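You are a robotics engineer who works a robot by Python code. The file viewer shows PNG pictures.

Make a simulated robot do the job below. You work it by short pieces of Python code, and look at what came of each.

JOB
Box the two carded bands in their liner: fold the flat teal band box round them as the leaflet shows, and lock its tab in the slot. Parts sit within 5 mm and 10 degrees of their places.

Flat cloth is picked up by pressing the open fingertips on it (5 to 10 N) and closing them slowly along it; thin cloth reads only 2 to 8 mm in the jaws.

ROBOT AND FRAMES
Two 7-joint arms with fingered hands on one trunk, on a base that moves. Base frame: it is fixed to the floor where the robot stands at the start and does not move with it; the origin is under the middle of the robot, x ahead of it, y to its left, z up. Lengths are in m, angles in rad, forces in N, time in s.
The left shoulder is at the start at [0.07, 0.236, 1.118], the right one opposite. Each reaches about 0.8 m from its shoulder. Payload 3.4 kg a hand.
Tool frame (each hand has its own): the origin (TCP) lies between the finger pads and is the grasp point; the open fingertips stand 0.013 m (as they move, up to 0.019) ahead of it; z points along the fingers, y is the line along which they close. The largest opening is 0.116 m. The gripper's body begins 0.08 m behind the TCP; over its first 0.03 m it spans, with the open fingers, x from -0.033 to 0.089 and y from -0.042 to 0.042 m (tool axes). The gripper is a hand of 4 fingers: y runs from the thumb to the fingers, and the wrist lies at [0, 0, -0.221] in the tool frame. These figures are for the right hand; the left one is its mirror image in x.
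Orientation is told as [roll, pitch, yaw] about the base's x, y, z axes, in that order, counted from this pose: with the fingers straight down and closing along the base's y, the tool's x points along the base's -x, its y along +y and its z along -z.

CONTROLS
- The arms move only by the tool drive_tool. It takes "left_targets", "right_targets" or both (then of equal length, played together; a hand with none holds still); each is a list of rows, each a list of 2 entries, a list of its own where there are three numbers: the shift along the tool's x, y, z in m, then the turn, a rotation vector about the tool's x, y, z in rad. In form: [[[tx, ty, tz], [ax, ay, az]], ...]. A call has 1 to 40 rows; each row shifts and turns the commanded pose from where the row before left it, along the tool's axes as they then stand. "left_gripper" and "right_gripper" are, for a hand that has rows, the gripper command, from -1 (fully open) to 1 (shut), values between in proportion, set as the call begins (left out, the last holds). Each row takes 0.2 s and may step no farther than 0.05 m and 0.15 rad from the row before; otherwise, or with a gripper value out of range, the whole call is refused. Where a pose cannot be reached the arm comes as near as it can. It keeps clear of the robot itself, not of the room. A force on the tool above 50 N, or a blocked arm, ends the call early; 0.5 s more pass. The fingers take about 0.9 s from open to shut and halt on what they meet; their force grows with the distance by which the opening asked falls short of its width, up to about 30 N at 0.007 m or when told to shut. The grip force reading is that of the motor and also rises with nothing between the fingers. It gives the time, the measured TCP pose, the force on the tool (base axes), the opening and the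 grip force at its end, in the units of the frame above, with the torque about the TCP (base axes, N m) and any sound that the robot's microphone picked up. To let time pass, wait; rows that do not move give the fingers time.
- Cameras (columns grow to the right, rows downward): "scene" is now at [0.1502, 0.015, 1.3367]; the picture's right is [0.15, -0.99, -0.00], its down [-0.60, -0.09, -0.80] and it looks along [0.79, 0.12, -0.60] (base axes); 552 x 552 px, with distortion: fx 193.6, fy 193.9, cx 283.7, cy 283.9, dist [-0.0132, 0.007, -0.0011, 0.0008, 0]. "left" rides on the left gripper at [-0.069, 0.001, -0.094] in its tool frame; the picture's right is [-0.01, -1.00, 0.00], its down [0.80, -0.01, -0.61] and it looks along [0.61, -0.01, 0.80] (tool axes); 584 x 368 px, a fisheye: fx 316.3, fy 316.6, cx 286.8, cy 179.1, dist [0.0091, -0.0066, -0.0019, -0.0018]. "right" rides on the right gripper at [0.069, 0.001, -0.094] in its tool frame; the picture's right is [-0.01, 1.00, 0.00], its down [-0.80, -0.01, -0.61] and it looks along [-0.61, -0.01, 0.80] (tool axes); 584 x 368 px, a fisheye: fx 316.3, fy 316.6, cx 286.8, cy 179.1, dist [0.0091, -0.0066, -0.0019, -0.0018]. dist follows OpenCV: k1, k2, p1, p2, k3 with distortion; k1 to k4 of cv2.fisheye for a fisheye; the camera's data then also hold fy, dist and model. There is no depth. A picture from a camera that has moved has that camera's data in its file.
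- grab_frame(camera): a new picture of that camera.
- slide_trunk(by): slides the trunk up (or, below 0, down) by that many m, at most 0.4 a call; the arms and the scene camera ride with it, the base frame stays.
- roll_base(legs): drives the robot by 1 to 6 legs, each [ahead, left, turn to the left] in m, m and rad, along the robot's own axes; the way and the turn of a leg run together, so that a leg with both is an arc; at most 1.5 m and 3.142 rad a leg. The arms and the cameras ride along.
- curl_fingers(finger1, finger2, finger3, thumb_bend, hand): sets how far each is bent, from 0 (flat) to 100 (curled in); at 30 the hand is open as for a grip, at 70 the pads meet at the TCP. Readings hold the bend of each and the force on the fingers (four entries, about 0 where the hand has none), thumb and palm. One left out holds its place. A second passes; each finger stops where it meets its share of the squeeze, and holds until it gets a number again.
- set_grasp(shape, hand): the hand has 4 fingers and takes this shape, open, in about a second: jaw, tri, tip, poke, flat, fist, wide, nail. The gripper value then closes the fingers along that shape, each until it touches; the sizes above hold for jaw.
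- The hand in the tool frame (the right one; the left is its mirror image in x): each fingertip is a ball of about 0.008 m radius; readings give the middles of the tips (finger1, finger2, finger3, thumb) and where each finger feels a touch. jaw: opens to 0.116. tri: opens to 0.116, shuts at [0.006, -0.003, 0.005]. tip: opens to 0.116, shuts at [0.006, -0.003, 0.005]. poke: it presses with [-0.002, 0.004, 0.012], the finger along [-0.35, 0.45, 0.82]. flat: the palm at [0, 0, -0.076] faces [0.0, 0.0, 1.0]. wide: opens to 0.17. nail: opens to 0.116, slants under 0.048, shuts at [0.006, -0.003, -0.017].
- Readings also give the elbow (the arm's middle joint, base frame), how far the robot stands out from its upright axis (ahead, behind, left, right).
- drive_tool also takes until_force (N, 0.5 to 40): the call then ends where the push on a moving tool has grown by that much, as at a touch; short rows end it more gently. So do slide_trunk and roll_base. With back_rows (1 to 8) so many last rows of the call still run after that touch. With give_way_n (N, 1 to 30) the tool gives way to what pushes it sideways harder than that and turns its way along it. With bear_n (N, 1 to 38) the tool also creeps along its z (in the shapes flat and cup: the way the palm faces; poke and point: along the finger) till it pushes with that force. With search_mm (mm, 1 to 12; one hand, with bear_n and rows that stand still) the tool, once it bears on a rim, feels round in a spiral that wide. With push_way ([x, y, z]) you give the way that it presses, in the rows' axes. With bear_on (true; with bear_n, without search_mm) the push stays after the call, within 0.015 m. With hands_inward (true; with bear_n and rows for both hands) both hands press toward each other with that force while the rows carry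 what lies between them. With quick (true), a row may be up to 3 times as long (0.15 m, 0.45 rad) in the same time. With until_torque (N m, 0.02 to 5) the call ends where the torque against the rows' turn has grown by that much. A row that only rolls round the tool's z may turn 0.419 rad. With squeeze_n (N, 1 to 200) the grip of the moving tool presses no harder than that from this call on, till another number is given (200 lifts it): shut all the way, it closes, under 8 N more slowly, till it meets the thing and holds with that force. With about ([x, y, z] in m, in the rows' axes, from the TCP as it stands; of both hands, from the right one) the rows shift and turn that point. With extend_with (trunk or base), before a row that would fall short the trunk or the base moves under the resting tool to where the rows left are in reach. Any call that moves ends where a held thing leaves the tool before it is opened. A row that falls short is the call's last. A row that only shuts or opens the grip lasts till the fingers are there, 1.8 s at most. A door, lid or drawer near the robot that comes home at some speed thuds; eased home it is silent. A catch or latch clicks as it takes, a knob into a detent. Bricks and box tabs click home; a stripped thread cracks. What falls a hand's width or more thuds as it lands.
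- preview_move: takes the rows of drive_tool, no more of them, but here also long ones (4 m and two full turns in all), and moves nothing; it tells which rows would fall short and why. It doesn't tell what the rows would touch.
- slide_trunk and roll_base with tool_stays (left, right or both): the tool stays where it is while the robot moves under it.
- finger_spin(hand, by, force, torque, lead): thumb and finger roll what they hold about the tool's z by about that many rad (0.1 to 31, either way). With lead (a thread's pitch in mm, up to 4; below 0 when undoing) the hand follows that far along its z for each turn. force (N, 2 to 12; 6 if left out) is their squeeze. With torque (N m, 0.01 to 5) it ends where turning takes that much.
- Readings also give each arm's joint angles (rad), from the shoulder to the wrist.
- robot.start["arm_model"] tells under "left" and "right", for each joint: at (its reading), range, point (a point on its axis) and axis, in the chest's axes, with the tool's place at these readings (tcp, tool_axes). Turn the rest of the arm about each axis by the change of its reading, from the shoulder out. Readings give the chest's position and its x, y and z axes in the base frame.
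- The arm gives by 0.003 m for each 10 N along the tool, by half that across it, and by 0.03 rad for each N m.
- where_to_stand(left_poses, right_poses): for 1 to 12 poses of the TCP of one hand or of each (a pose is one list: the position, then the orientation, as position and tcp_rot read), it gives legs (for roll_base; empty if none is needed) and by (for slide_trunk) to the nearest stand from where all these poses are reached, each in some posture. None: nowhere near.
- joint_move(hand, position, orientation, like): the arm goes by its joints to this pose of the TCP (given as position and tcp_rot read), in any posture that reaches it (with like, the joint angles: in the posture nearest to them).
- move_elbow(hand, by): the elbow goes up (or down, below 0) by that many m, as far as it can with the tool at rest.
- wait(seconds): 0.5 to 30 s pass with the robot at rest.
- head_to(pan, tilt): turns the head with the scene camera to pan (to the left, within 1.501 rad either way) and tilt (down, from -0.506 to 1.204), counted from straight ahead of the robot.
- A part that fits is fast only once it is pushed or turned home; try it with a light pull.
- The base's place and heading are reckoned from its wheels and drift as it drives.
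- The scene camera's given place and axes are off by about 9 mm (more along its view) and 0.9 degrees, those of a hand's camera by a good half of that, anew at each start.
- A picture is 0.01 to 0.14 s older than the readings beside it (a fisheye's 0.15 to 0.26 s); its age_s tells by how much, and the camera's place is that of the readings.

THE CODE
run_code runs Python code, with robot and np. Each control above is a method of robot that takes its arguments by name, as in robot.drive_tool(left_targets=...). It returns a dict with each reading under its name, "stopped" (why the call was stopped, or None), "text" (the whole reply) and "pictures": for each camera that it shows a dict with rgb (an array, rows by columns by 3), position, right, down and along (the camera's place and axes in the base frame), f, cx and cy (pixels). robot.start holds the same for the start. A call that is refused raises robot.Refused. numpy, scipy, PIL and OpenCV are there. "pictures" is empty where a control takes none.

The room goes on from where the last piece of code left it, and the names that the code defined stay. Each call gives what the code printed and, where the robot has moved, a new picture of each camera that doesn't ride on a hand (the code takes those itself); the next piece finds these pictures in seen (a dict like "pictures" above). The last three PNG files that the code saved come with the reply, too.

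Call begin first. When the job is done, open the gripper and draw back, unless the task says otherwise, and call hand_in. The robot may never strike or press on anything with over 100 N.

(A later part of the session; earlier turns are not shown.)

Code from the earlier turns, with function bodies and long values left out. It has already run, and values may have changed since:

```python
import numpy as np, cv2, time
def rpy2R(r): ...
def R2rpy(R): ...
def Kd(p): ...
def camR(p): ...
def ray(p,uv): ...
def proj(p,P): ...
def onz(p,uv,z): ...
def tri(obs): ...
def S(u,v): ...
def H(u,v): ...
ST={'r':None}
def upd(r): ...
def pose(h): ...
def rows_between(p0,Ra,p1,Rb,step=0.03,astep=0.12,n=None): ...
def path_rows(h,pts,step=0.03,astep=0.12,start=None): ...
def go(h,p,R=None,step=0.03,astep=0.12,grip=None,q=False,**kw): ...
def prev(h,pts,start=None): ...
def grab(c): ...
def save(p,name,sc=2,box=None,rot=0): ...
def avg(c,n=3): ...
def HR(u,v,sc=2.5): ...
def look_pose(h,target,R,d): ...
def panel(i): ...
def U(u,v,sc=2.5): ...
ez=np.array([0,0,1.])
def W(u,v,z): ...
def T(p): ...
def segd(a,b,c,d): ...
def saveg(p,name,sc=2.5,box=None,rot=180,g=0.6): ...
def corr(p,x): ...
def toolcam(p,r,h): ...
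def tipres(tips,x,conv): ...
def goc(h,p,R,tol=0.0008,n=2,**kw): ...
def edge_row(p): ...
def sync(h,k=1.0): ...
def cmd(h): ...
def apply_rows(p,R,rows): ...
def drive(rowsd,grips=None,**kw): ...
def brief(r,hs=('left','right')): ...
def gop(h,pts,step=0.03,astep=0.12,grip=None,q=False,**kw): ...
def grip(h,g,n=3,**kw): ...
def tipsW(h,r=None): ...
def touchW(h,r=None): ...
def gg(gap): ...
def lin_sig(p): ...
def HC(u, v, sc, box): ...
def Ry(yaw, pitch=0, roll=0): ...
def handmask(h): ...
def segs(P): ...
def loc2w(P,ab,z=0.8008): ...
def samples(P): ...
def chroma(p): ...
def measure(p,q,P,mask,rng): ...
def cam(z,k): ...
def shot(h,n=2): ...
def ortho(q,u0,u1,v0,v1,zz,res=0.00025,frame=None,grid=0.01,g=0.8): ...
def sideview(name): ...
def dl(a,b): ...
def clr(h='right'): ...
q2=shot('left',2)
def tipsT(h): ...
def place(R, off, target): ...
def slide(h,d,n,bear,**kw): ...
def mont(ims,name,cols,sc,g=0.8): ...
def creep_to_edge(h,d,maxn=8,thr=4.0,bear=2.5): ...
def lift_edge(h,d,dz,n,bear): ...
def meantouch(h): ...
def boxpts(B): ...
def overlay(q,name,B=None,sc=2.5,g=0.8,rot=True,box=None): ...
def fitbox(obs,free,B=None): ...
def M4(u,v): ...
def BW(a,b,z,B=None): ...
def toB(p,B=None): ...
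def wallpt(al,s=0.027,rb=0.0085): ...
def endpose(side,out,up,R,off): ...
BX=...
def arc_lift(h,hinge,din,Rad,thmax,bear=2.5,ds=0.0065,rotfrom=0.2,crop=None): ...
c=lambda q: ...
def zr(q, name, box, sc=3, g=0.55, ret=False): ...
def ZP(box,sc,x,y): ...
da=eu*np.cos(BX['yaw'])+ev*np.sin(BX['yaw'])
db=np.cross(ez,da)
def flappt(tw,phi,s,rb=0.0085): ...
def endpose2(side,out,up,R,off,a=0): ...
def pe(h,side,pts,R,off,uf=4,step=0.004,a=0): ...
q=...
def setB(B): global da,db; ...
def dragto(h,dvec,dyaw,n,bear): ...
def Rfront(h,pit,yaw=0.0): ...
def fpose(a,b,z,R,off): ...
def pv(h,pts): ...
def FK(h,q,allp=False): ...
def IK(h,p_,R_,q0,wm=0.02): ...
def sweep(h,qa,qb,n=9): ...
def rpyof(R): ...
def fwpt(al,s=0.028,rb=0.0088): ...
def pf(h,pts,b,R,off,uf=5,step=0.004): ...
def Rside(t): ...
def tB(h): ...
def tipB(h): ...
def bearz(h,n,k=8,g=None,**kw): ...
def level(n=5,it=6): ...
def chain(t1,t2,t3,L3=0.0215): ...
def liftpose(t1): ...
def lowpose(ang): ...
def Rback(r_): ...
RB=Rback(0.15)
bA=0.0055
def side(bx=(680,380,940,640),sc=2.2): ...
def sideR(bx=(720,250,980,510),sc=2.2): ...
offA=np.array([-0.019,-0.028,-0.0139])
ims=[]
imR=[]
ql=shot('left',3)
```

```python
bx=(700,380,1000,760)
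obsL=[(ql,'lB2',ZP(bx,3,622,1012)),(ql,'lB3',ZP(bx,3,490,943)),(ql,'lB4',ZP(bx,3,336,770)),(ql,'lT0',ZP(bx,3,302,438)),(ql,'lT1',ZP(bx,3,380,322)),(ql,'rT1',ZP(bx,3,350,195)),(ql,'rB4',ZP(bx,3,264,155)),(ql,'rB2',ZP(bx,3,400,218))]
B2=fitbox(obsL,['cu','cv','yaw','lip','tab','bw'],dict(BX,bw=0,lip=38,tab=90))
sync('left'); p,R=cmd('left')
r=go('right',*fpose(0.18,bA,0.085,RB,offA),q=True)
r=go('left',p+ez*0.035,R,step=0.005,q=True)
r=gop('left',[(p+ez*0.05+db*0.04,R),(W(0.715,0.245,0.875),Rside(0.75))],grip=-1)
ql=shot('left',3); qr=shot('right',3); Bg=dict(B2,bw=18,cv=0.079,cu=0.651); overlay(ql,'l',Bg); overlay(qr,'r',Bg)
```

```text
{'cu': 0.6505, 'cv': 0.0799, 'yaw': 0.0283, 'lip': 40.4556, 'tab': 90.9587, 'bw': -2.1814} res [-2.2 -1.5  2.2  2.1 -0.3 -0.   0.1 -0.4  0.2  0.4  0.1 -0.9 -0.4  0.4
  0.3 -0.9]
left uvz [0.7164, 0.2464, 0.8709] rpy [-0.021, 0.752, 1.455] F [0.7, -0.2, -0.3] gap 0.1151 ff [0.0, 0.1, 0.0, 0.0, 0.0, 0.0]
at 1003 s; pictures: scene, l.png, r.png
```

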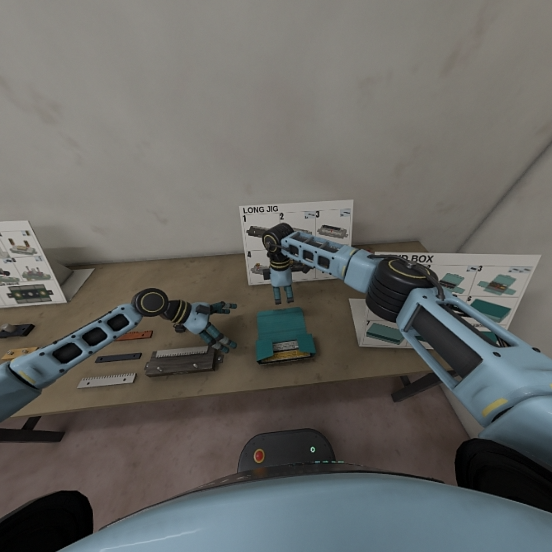

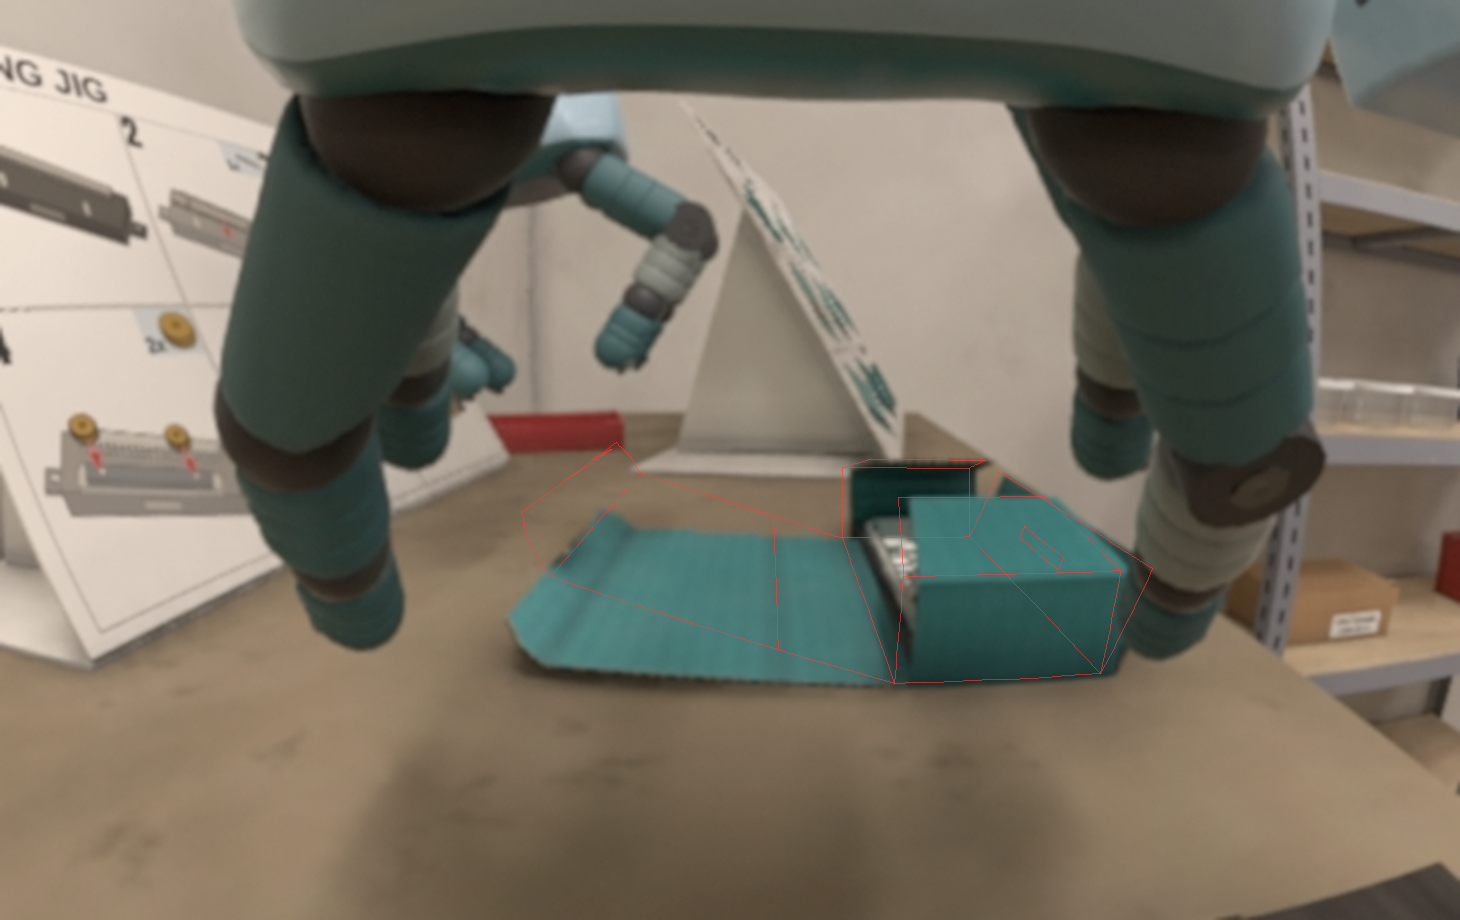

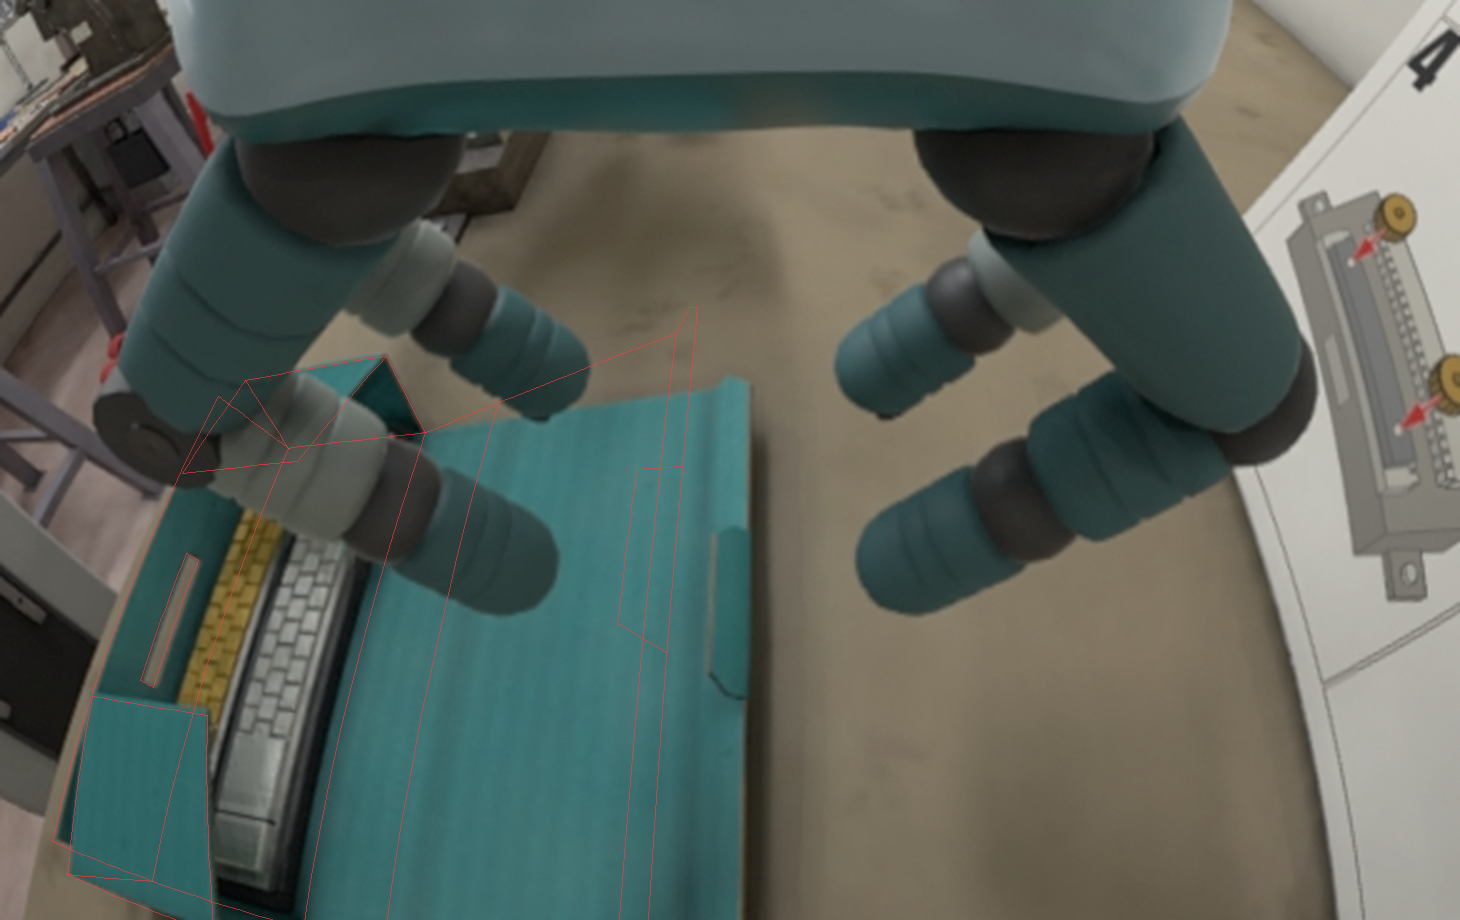

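```python
Bf=fitbox([(qr,'lB4',HR(750,383)),(qr,'lB2',HR(718,390)),(qr,'lT0',HR(748,531)),(qr,'lT1',HR(713,536)),(qr,'rT1',HR(710,674)),(qr,'rT0',HR(745,698)),(qr,'lb0',HR(424,433)),(qr,'lb1',HR(387,355)),(qr,'rb2',HR(209,709)),(qr,'rf2',HR(93,692)),(qr,'rf1',HR(68,872)),(qr,'rF',HR(57,840)),
 (ql,'lB2',HR(548,667)),(ql,'lB4',HR(510,619)),(ql,'rB4',HR(605,511)),(ql,'lb1',HR(917,584)),(ql,'lf1',HR(1125,571)),(ql,'lf0',HR(1113,675)),(ql,'rb1',HR(852,466)),(ql,'rF',HR(1003,476)),(ql,'lb2',HR(909,499))],['cu','cv','yaw','lip','tab','bw','lw','ld','rw','rd','fw'],dict(BX,cu=0.65,cv=0.08,yaw=0.028,bw=2,lip=36,tab=91))
setB(Bf)
upd(robot.set_grasp(shape='poke',hand='left')); sync('left'); offP=tipsT('left')[3].copy()
RF=Rfront('left',0.85,-0.25)
pts=[(W(0.66,0.24,0.92),Rfront('left',0.4,-0.8)),(W(0.585,0.17,0.875),Rfront('left',0.45,-0.35)),fpose(-0.075,0.01,0.035,Rfront('left',0.7,-0.25),offP),fpose(-0.062,0.0,0.028,RF,offP)]
t=prev('left',pts+[fpose(-0.041,0.0,0.028,RF,offP)]); print(t[:250])
if 'every row' in t:
    r=gop('left',pts,step=0.025,astep=0.1); print(r['left_joint angles'])
    ql=shot('left',2); overlay(ql,'l',BX)
```

```text
{'cu': 0.6497, 'cv': 0.0802, 'yaw': 0.0354, 'lip': 34.1938, 'tab': 93.59, 'bw': 2.2922, 'lw': 80.3423, 'ld': 87.029, 'rw': 77.6488, 'rd': 89.6199, 'fw': 66.4999} res [ 0.8 -0.1  5.2 -0.9  1.2 -1.6 -0.2  0.9  1.   0.5  1.3 -1.2  0.6  1.1
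  1.1  1.3  0.3 -0.1 -0.2 -0.2  0.2  0.6  2.4  0.9  1.2 -0.8  3.7 -0.3
  2.7 -0.1  2.   1.7 -1.9 -1.   2.4  0.2  3.4 -1.   0.3  1.1  1.8  0.1]
every row is in reach
left fingertips at the last pose, as now bent (base frame): [[0.581, -0.017, 0.832], [0.605, -0.028, 0.86], [0.614, -0.006, 0.859], [0.612, -0.02, 0.828]]
left uvz [0.5862, 0.08, 0.8354] rpy [-0.006, 0.842, 2.771] F [-0.2, 0.1, 1.3] gap 0.0 ff [0.0, 0.1, 0.0, 0.1, 0.0, 0.1]
[0.515, 0.377, -1.696, 2.14, -0.38, -1.639, -0.103]
at 1010 s; pictures: scene, l.png
```

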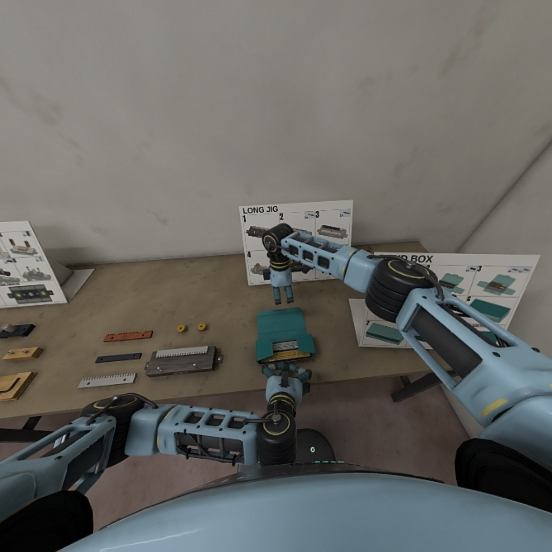

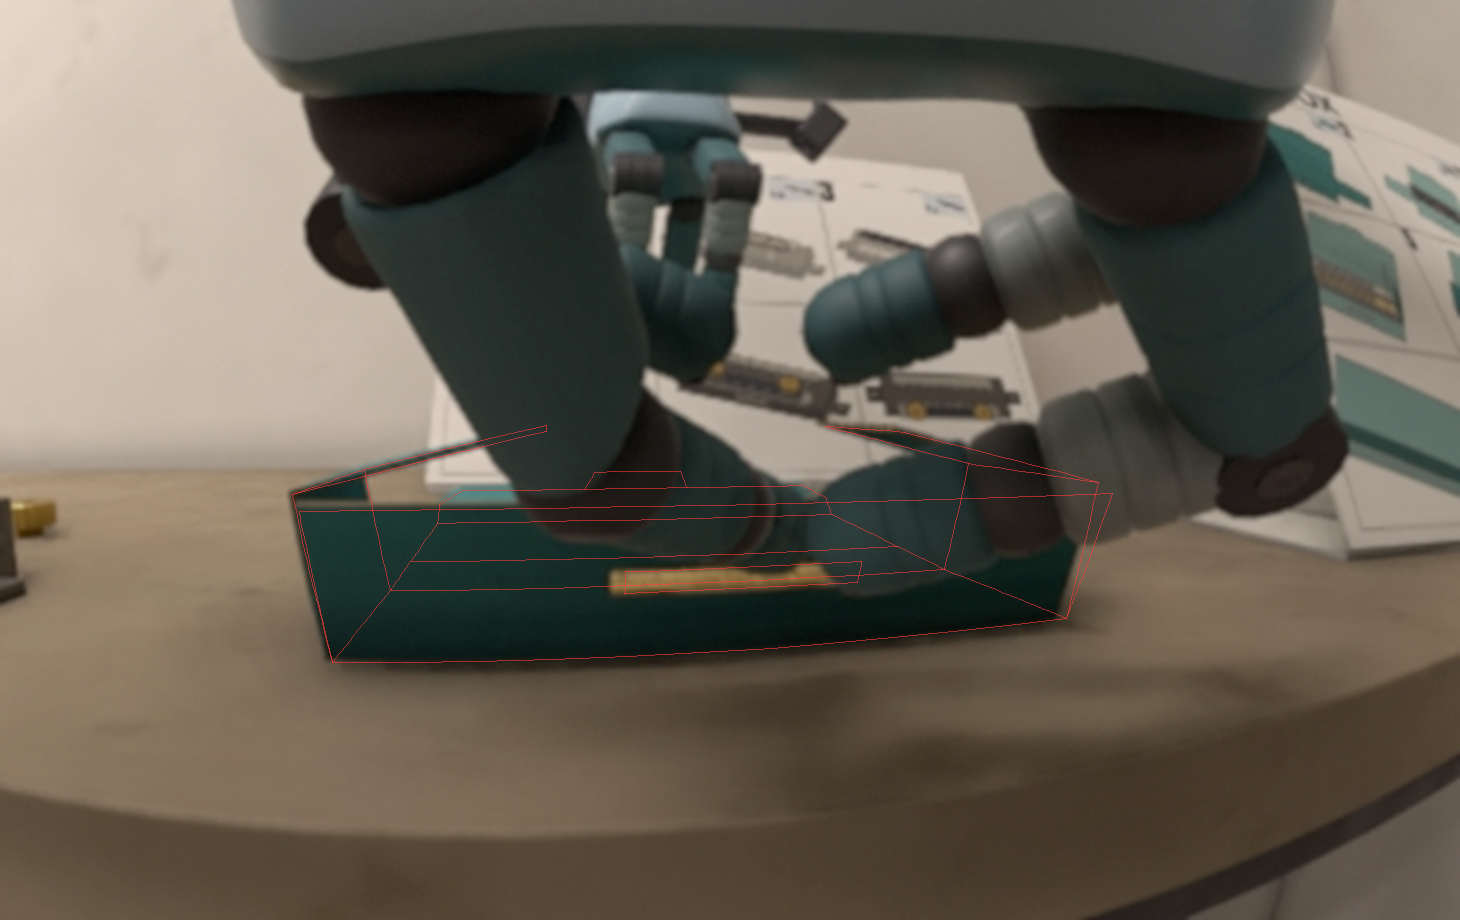

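```python
import inspect, time
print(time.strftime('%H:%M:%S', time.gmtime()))
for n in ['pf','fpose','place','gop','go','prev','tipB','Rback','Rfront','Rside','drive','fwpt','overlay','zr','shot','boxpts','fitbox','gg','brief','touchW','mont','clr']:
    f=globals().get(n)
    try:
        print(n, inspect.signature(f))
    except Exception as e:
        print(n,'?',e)
print(BX)
print(tipB('right')); print(tipB('left'))
q=shot('right','r0'); q2=shot('left','l0')
overlay(q,'ov_r',BX); overlay(q2,'ov_l',BX)
```

```text
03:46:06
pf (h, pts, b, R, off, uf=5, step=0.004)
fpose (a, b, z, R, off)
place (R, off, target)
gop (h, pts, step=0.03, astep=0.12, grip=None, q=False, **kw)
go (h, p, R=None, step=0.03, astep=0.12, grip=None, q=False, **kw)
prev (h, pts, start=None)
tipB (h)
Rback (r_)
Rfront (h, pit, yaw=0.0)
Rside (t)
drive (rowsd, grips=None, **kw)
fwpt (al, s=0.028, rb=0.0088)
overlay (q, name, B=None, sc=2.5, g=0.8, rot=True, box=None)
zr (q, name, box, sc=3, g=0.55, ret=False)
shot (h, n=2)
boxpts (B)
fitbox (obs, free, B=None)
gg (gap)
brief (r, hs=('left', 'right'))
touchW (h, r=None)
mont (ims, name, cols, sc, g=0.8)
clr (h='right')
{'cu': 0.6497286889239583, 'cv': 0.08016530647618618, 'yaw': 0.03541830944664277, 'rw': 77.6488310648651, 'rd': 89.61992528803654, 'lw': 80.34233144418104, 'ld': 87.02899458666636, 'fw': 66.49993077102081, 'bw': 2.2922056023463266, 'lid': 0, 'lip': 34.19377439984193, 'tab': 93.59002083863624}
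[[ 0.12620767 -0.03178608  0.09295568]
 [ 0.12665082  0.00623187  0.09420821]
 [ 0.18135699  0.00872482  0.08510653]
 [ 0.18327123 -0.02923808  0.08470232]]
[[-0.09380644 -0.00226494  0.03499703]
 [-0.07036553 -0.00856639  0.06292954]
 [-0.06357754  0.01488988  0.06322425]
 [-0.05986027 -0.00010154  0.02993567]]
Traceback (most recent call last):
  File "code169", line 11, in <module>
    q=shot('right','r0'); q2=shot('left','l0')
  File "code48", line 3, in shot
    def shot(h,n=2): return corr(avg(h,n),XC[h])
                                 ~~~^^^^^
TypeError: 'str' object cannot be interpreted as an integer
at 1010 s; pictures: none, as the robot has not moved
```

```python
q=shot('right'); q2=shot('left')
overlay(q,'ov_r',BX); overlay(q2,'ov_l',BX)
from PIL import Image
s=robot.grab_frame(camera='scene')['pictures']['scene']
Image.fromarray(s['rgb']).resize((1104,1104),Image.BICUBIC).save('scene.png')
```

```text
at 1010 s; pictures: ov_r.png, ov_l.png, scene.png
```

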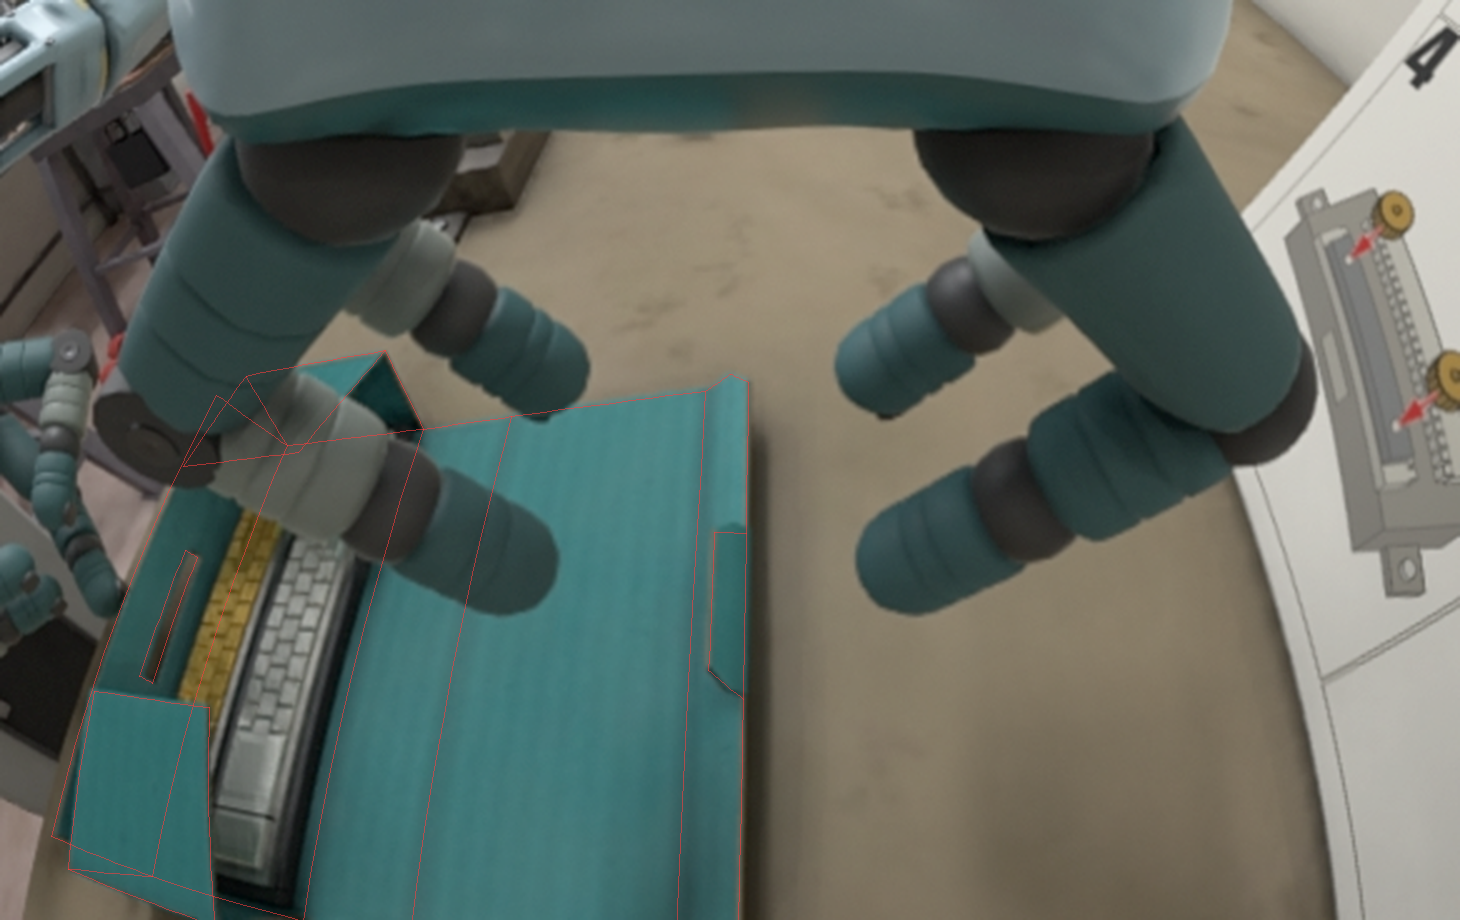

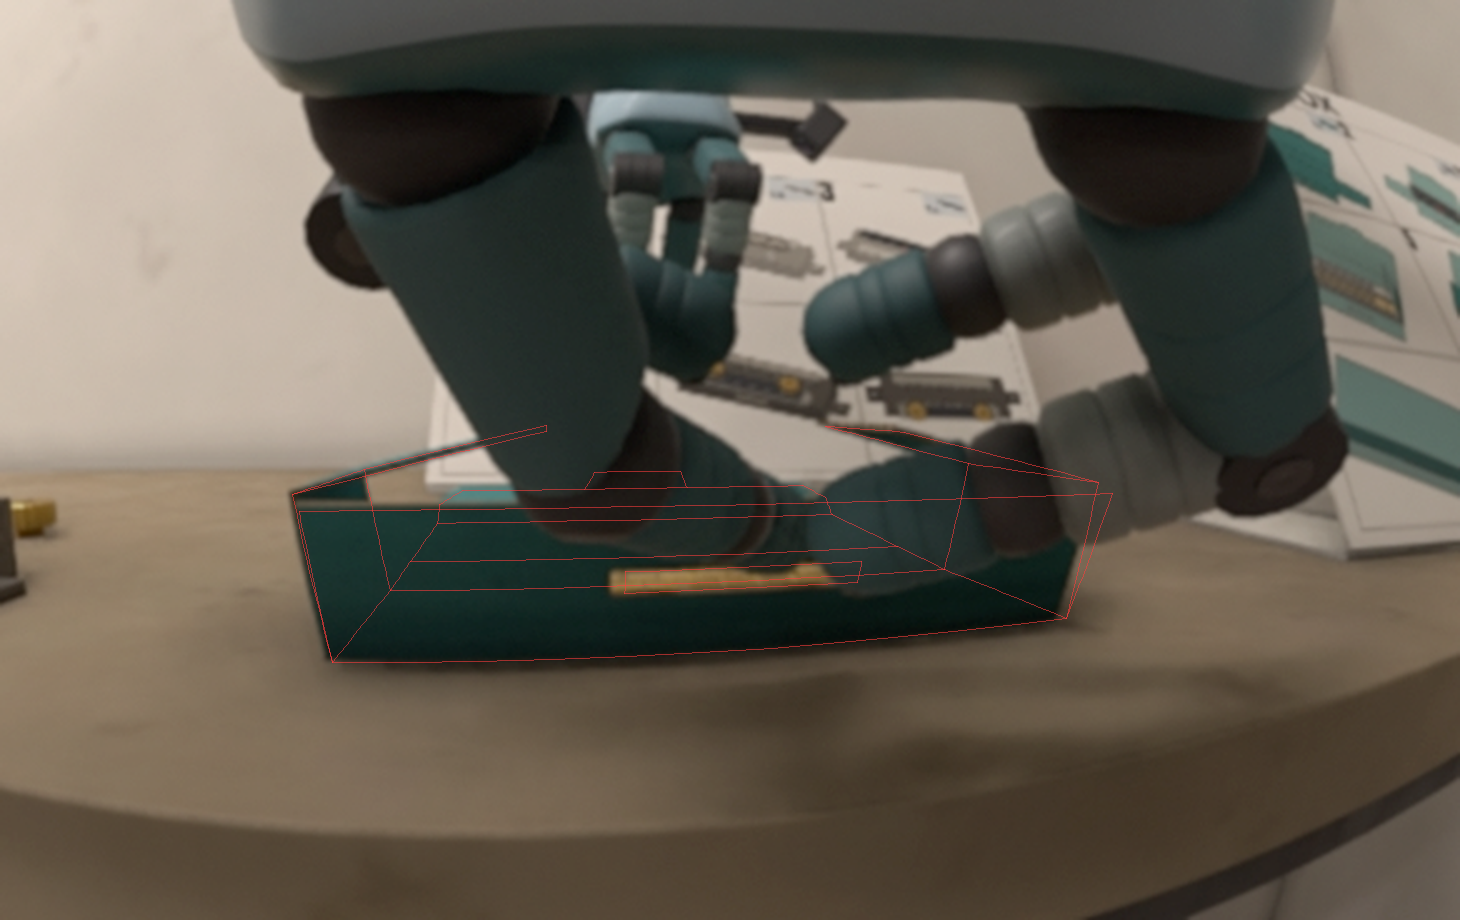

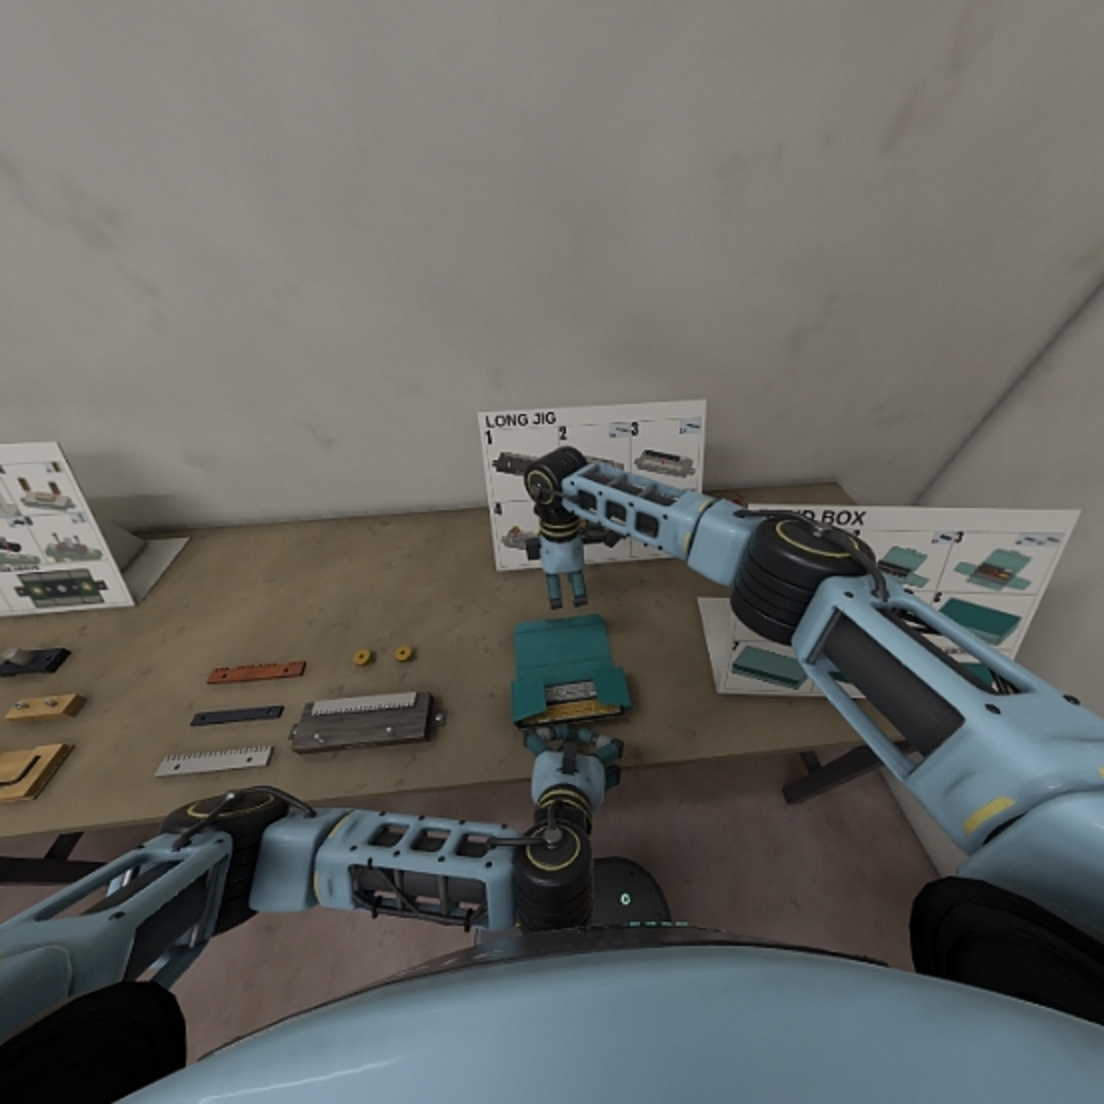

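```python
from scipy.spatial.transform import Rotation as Rot
def Rz_(a): return Rot.from_rotvec([0,0,a]).as_matrix()
def lidpt(th,la,r,rb=0.0088):
    th=np.radians(th); ps=th+np.radians(la)
    p=np.array([0.032,0.00075])+0.035*np.array([np.cos(th),np.sin(th)])+r*np.array([np.cos(ps),np.sin(ps)])+rb*np.array([np.sin(ps),-np.cos(ps)])
    return p
offM=np.array([0,-0.028,-0.0139])
def RBk(r): return Rz_(0.045)@Rback(r)
print(np.round(RBk(0.15),3), da, db)
path=[(0.172,0.06),(0.172,0.0115),(0.150,0.0115),(0.128,0.0115)]+[tuple(lidpt(t,0,0.060)) for t in range(15,91,15)]+[tuple(lidpt(90,l,0.060-0.012*l/70)) for l in range(10,71,10)]
print(np.round(path,4))
for roll in (0.15,0.31,0.5):
    pts=[fpose(a,0,z,RBk(roll if i>6 else 0.15),offM) for i,(a,z) in enumerate(path)]
    print(roll, prev('right',pts)[:600])
```

```text
[[-0.079 -0.986 -0.149]
 [-0.997  0.079  0.012]
 [ 0.     0.149 -0.989]] [ 0.99224973 -0.12425968  0.        ] [ 0.12425968  0.99224973 -0.        ]
[[ 0.172   0.06  ]
 [ 0.172   0.0115]
 [ 0.15    0.0115]
 [ 0.128   0.0115]
 [ 0.126   0.0168]
 [ 0.1187  0.0406]
 [ 0.1054  0.0617]
 [ 0.0871  0.0786]
 [ 0.0651  0.0902]
 [ 0.0408  0.0958]
 [ 0.0305  0.0947]
 [ 0.0209  0.0919]
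 [ 0.0122  0.0877]
 [ 0.0046  0.0821]
 [-0.0017  0.0755]
 [-0.0067  0.0682]
 [-0.0101  0.0604]]
0.15 every row is in reach
right fingertips at the last pose, as now bent (base frame): [[0.586, -0.035, 0.868], [0.59, 0.003, 0.868], [0.646, -0.002, 0.86], [0.642, -0.04, 0.86]]
0.31 every row is in reach
right fingertips at the last pose, as now bent (base frame): [[0.588, -0.035, 0.876], [0.593, 0.002, 0.877], [0.646, -0.002, 0.86], [0.643, -0.04, 0.86]]
0.5 every row is in reach
right fingertips at the last pose, as now bent (base frame): [[0.592, -0.036, 0.887], [0.597, 0.002, 0.887], [0.646, -0.002, 0.86], [0.643, -0.04, 0.86]]
at 1010 s; pictures: scene
```

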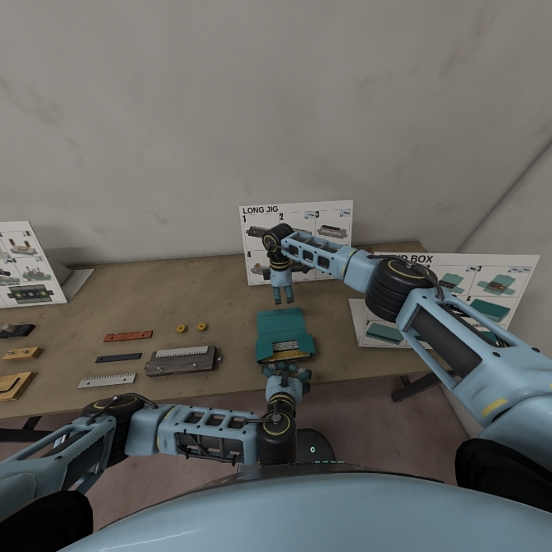

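```python
print(fwpt(67), fwpt(np.radians(67)), offP)
RB=Rback(0.15)
r=gop('right',[fpose(0.171,0,0.06,RB,offM),fpose(0.171,0,0.022,RB,offM)],step=0.015,until_force=4)
print(brief(r)); print(tipB('right'))
q=shot('right'); overlay(q,'ov_r',BX)
q2=shot('left'); overlay(q2,'ov_l',BX)
```

```text
(np.float64(-0.05104091430808114), np.float64(0.023085701965962723)) (np.float64(-0.06017375857299062), np.float64(-0.007476744670332096)) [-0.0016  0.0018  0.0057]
right uvz [0.7907, 0.084, 0.812] rpy [0.153, -0.002, 1.446] F [-0.4, 0.7, 0.0] gap 0.0468 ff [0.1, 0.0, 0.0, 0.0, 0.0, 0.0]
left uvz [0.5861, 0.0799, 0.835] rpy [-0.006, 0.842, 2.771] F [0.2, 0.3, 0.6] gap 0.0 ff [0.1, 0.0, 0.0, 0.0, 0.1, 0.1]
right uvz [0.7907, 0.084, 0.812] rpy [0.153, -0.002, 1.446] F [-0.4, 0.7, 0.0] gap 0.0468 ff [0.1, 0.0, 0.0, 0.0, 0.0, 0.0]
None
[[ 0.11412501 -0.02084191  0.02896829]
 [ 0.11551728  0.01715552  0.03014622]
 [ 0.17027774  0.01826186  0.02109704]
 [ 0.17124266 -0.01973777  0.0207698 ]]
at 1014 s; pictures: scene, ov_r.png, ov_l.png
```

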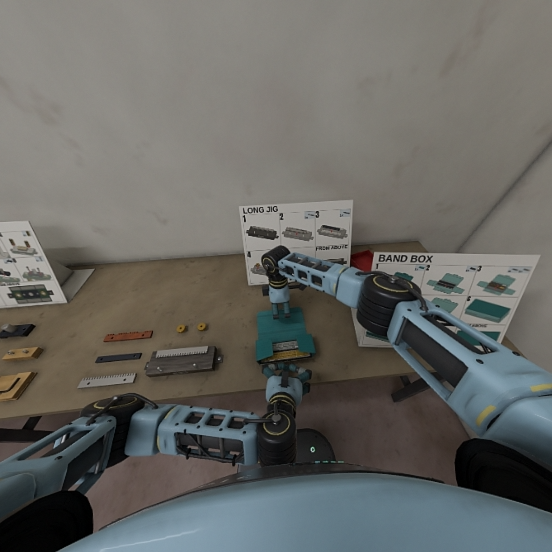

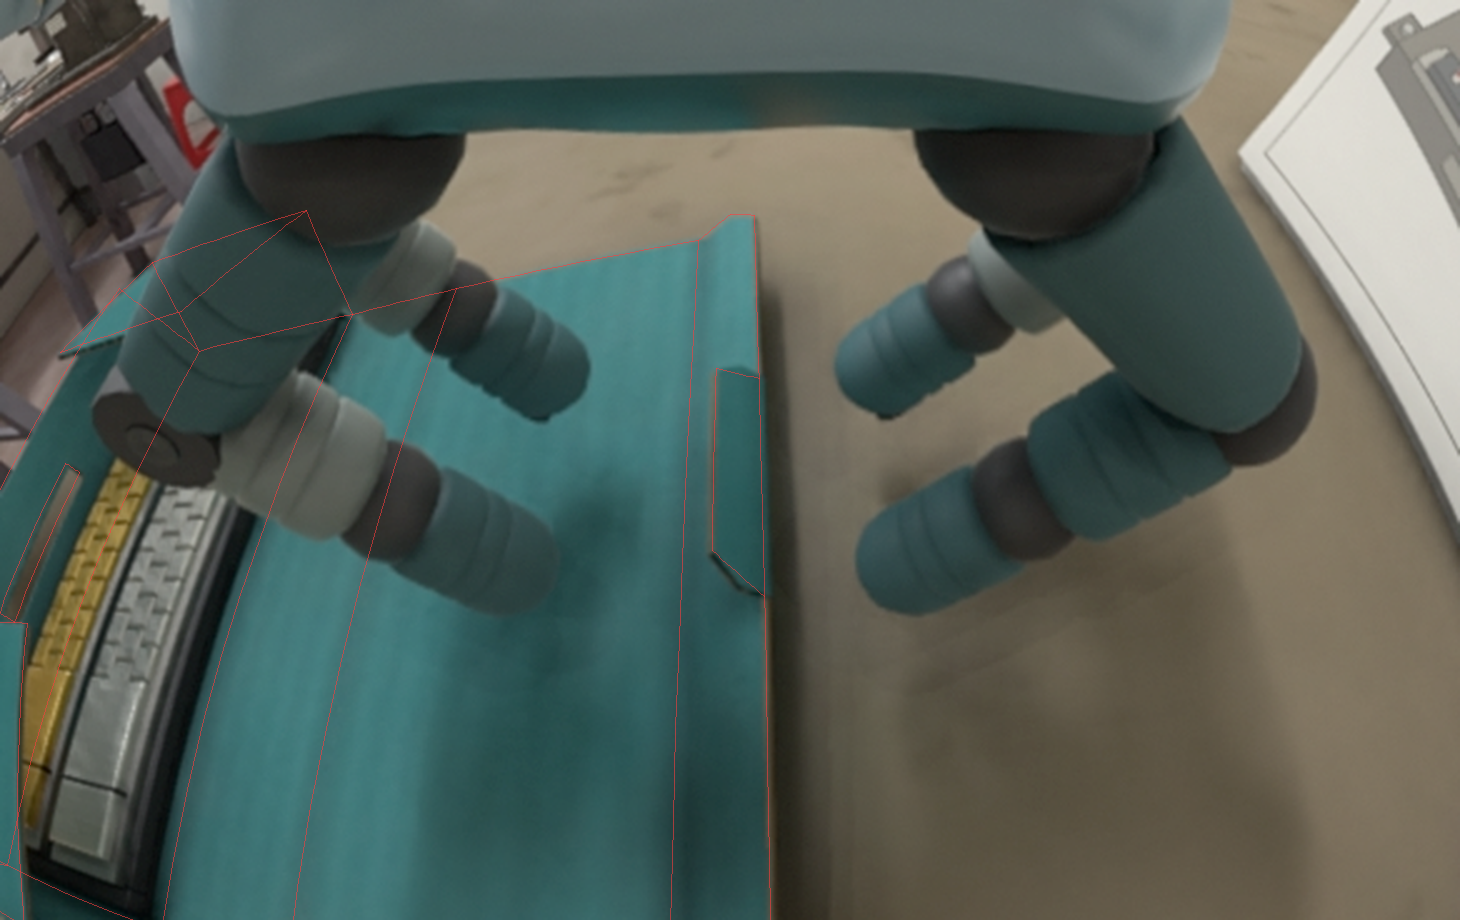

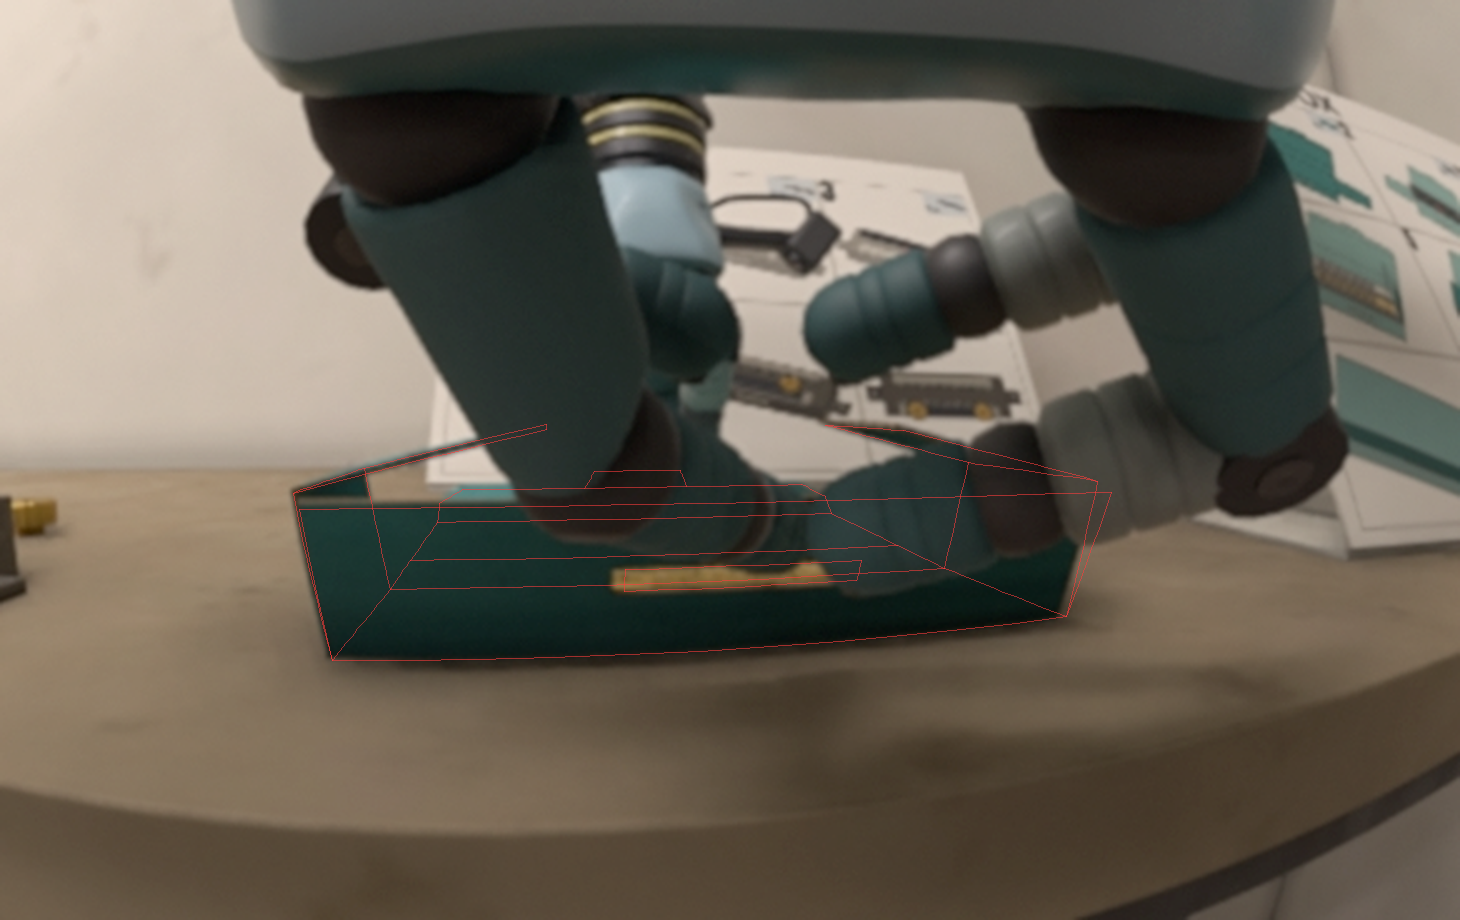

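```python
r=gop('right',[fpose(0.171,0,0.007,RB,offM)],step=0.002,until_force=2.0)
print(r['stopped']); print(tipB('right'))
brief(r)
pf('left',[(-0.056,0.025),(-0.052,0.0245),(-0.049,0.0245)],0,RF,offP,uf=3,step=0.002)
print(tipB('left'))
q2=shot('left'); overlay(q2,'ov_l',BX)
q=shot('right'); overlay(q,'ov_r',BX)
```

```text
right uvz [0.7909, 0.0835, 0.7988] rpy [0.153, -0.002, 1.448] F [0.9, 1.4, 1.9] gap 0.0464 ff [0.0, 0.0, 0.3, 0.0, 1.1, 0.0]
None
[[ 0.11433831 -0.0214786   0.01576829]
 [ 0.11565457  0.01652153  0.01694622]
 [ 0.17041271  0.0177374   0.00789704]
 [ 0.17145363 -0.02026023  0.0075698 ]]
left uvz [0.5859, 0.08, 0.835] rpy [-0.006, 0.842, 2.771] F [0.6, -0.8, 0.8] gap 0.0 ff [0.0, 0.0, 0.0, 0.0, 0.0, 0.0]
right uvz [0.7909, 0.0835, 0.7988] rpy [0.153, -0.002, 1.448] F [0.9, 1.4, 1.9] gap 0.0464 ff [0.0, 0.0, 0.3, 0.0, 1.1, 0.0]
(-0.056, 0.025) F [0.3, -0.2, -0.5] ff [0.0, 0.0, 0.0, 0.1, 0.0] [] None []
(-0.052, 0.0245) F [-0.5, 0.2, 0.4] ff [0.0, 0.0, 0.0, 0.0, 0.4] [] None []
(-0.049, 0.0245) F [-0.1, -0.6, -0.9] ff [0.0, 0.0, 0.0, 0.0, 0.5] [None, None, None, [-0.0386, 0.0021, 0.0256]] None []
[[-0.08348478 -0.00183091  0.02918162]
 [-0.06030508 -0.00801267  0.05735781]
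 [-0.05340776  0.015413    0.0575166 ]
 [-0.04959726  0.00108584  0.02414681]]
at 1019 s; pictures: scene, ov_l.png, ov_r.png
```

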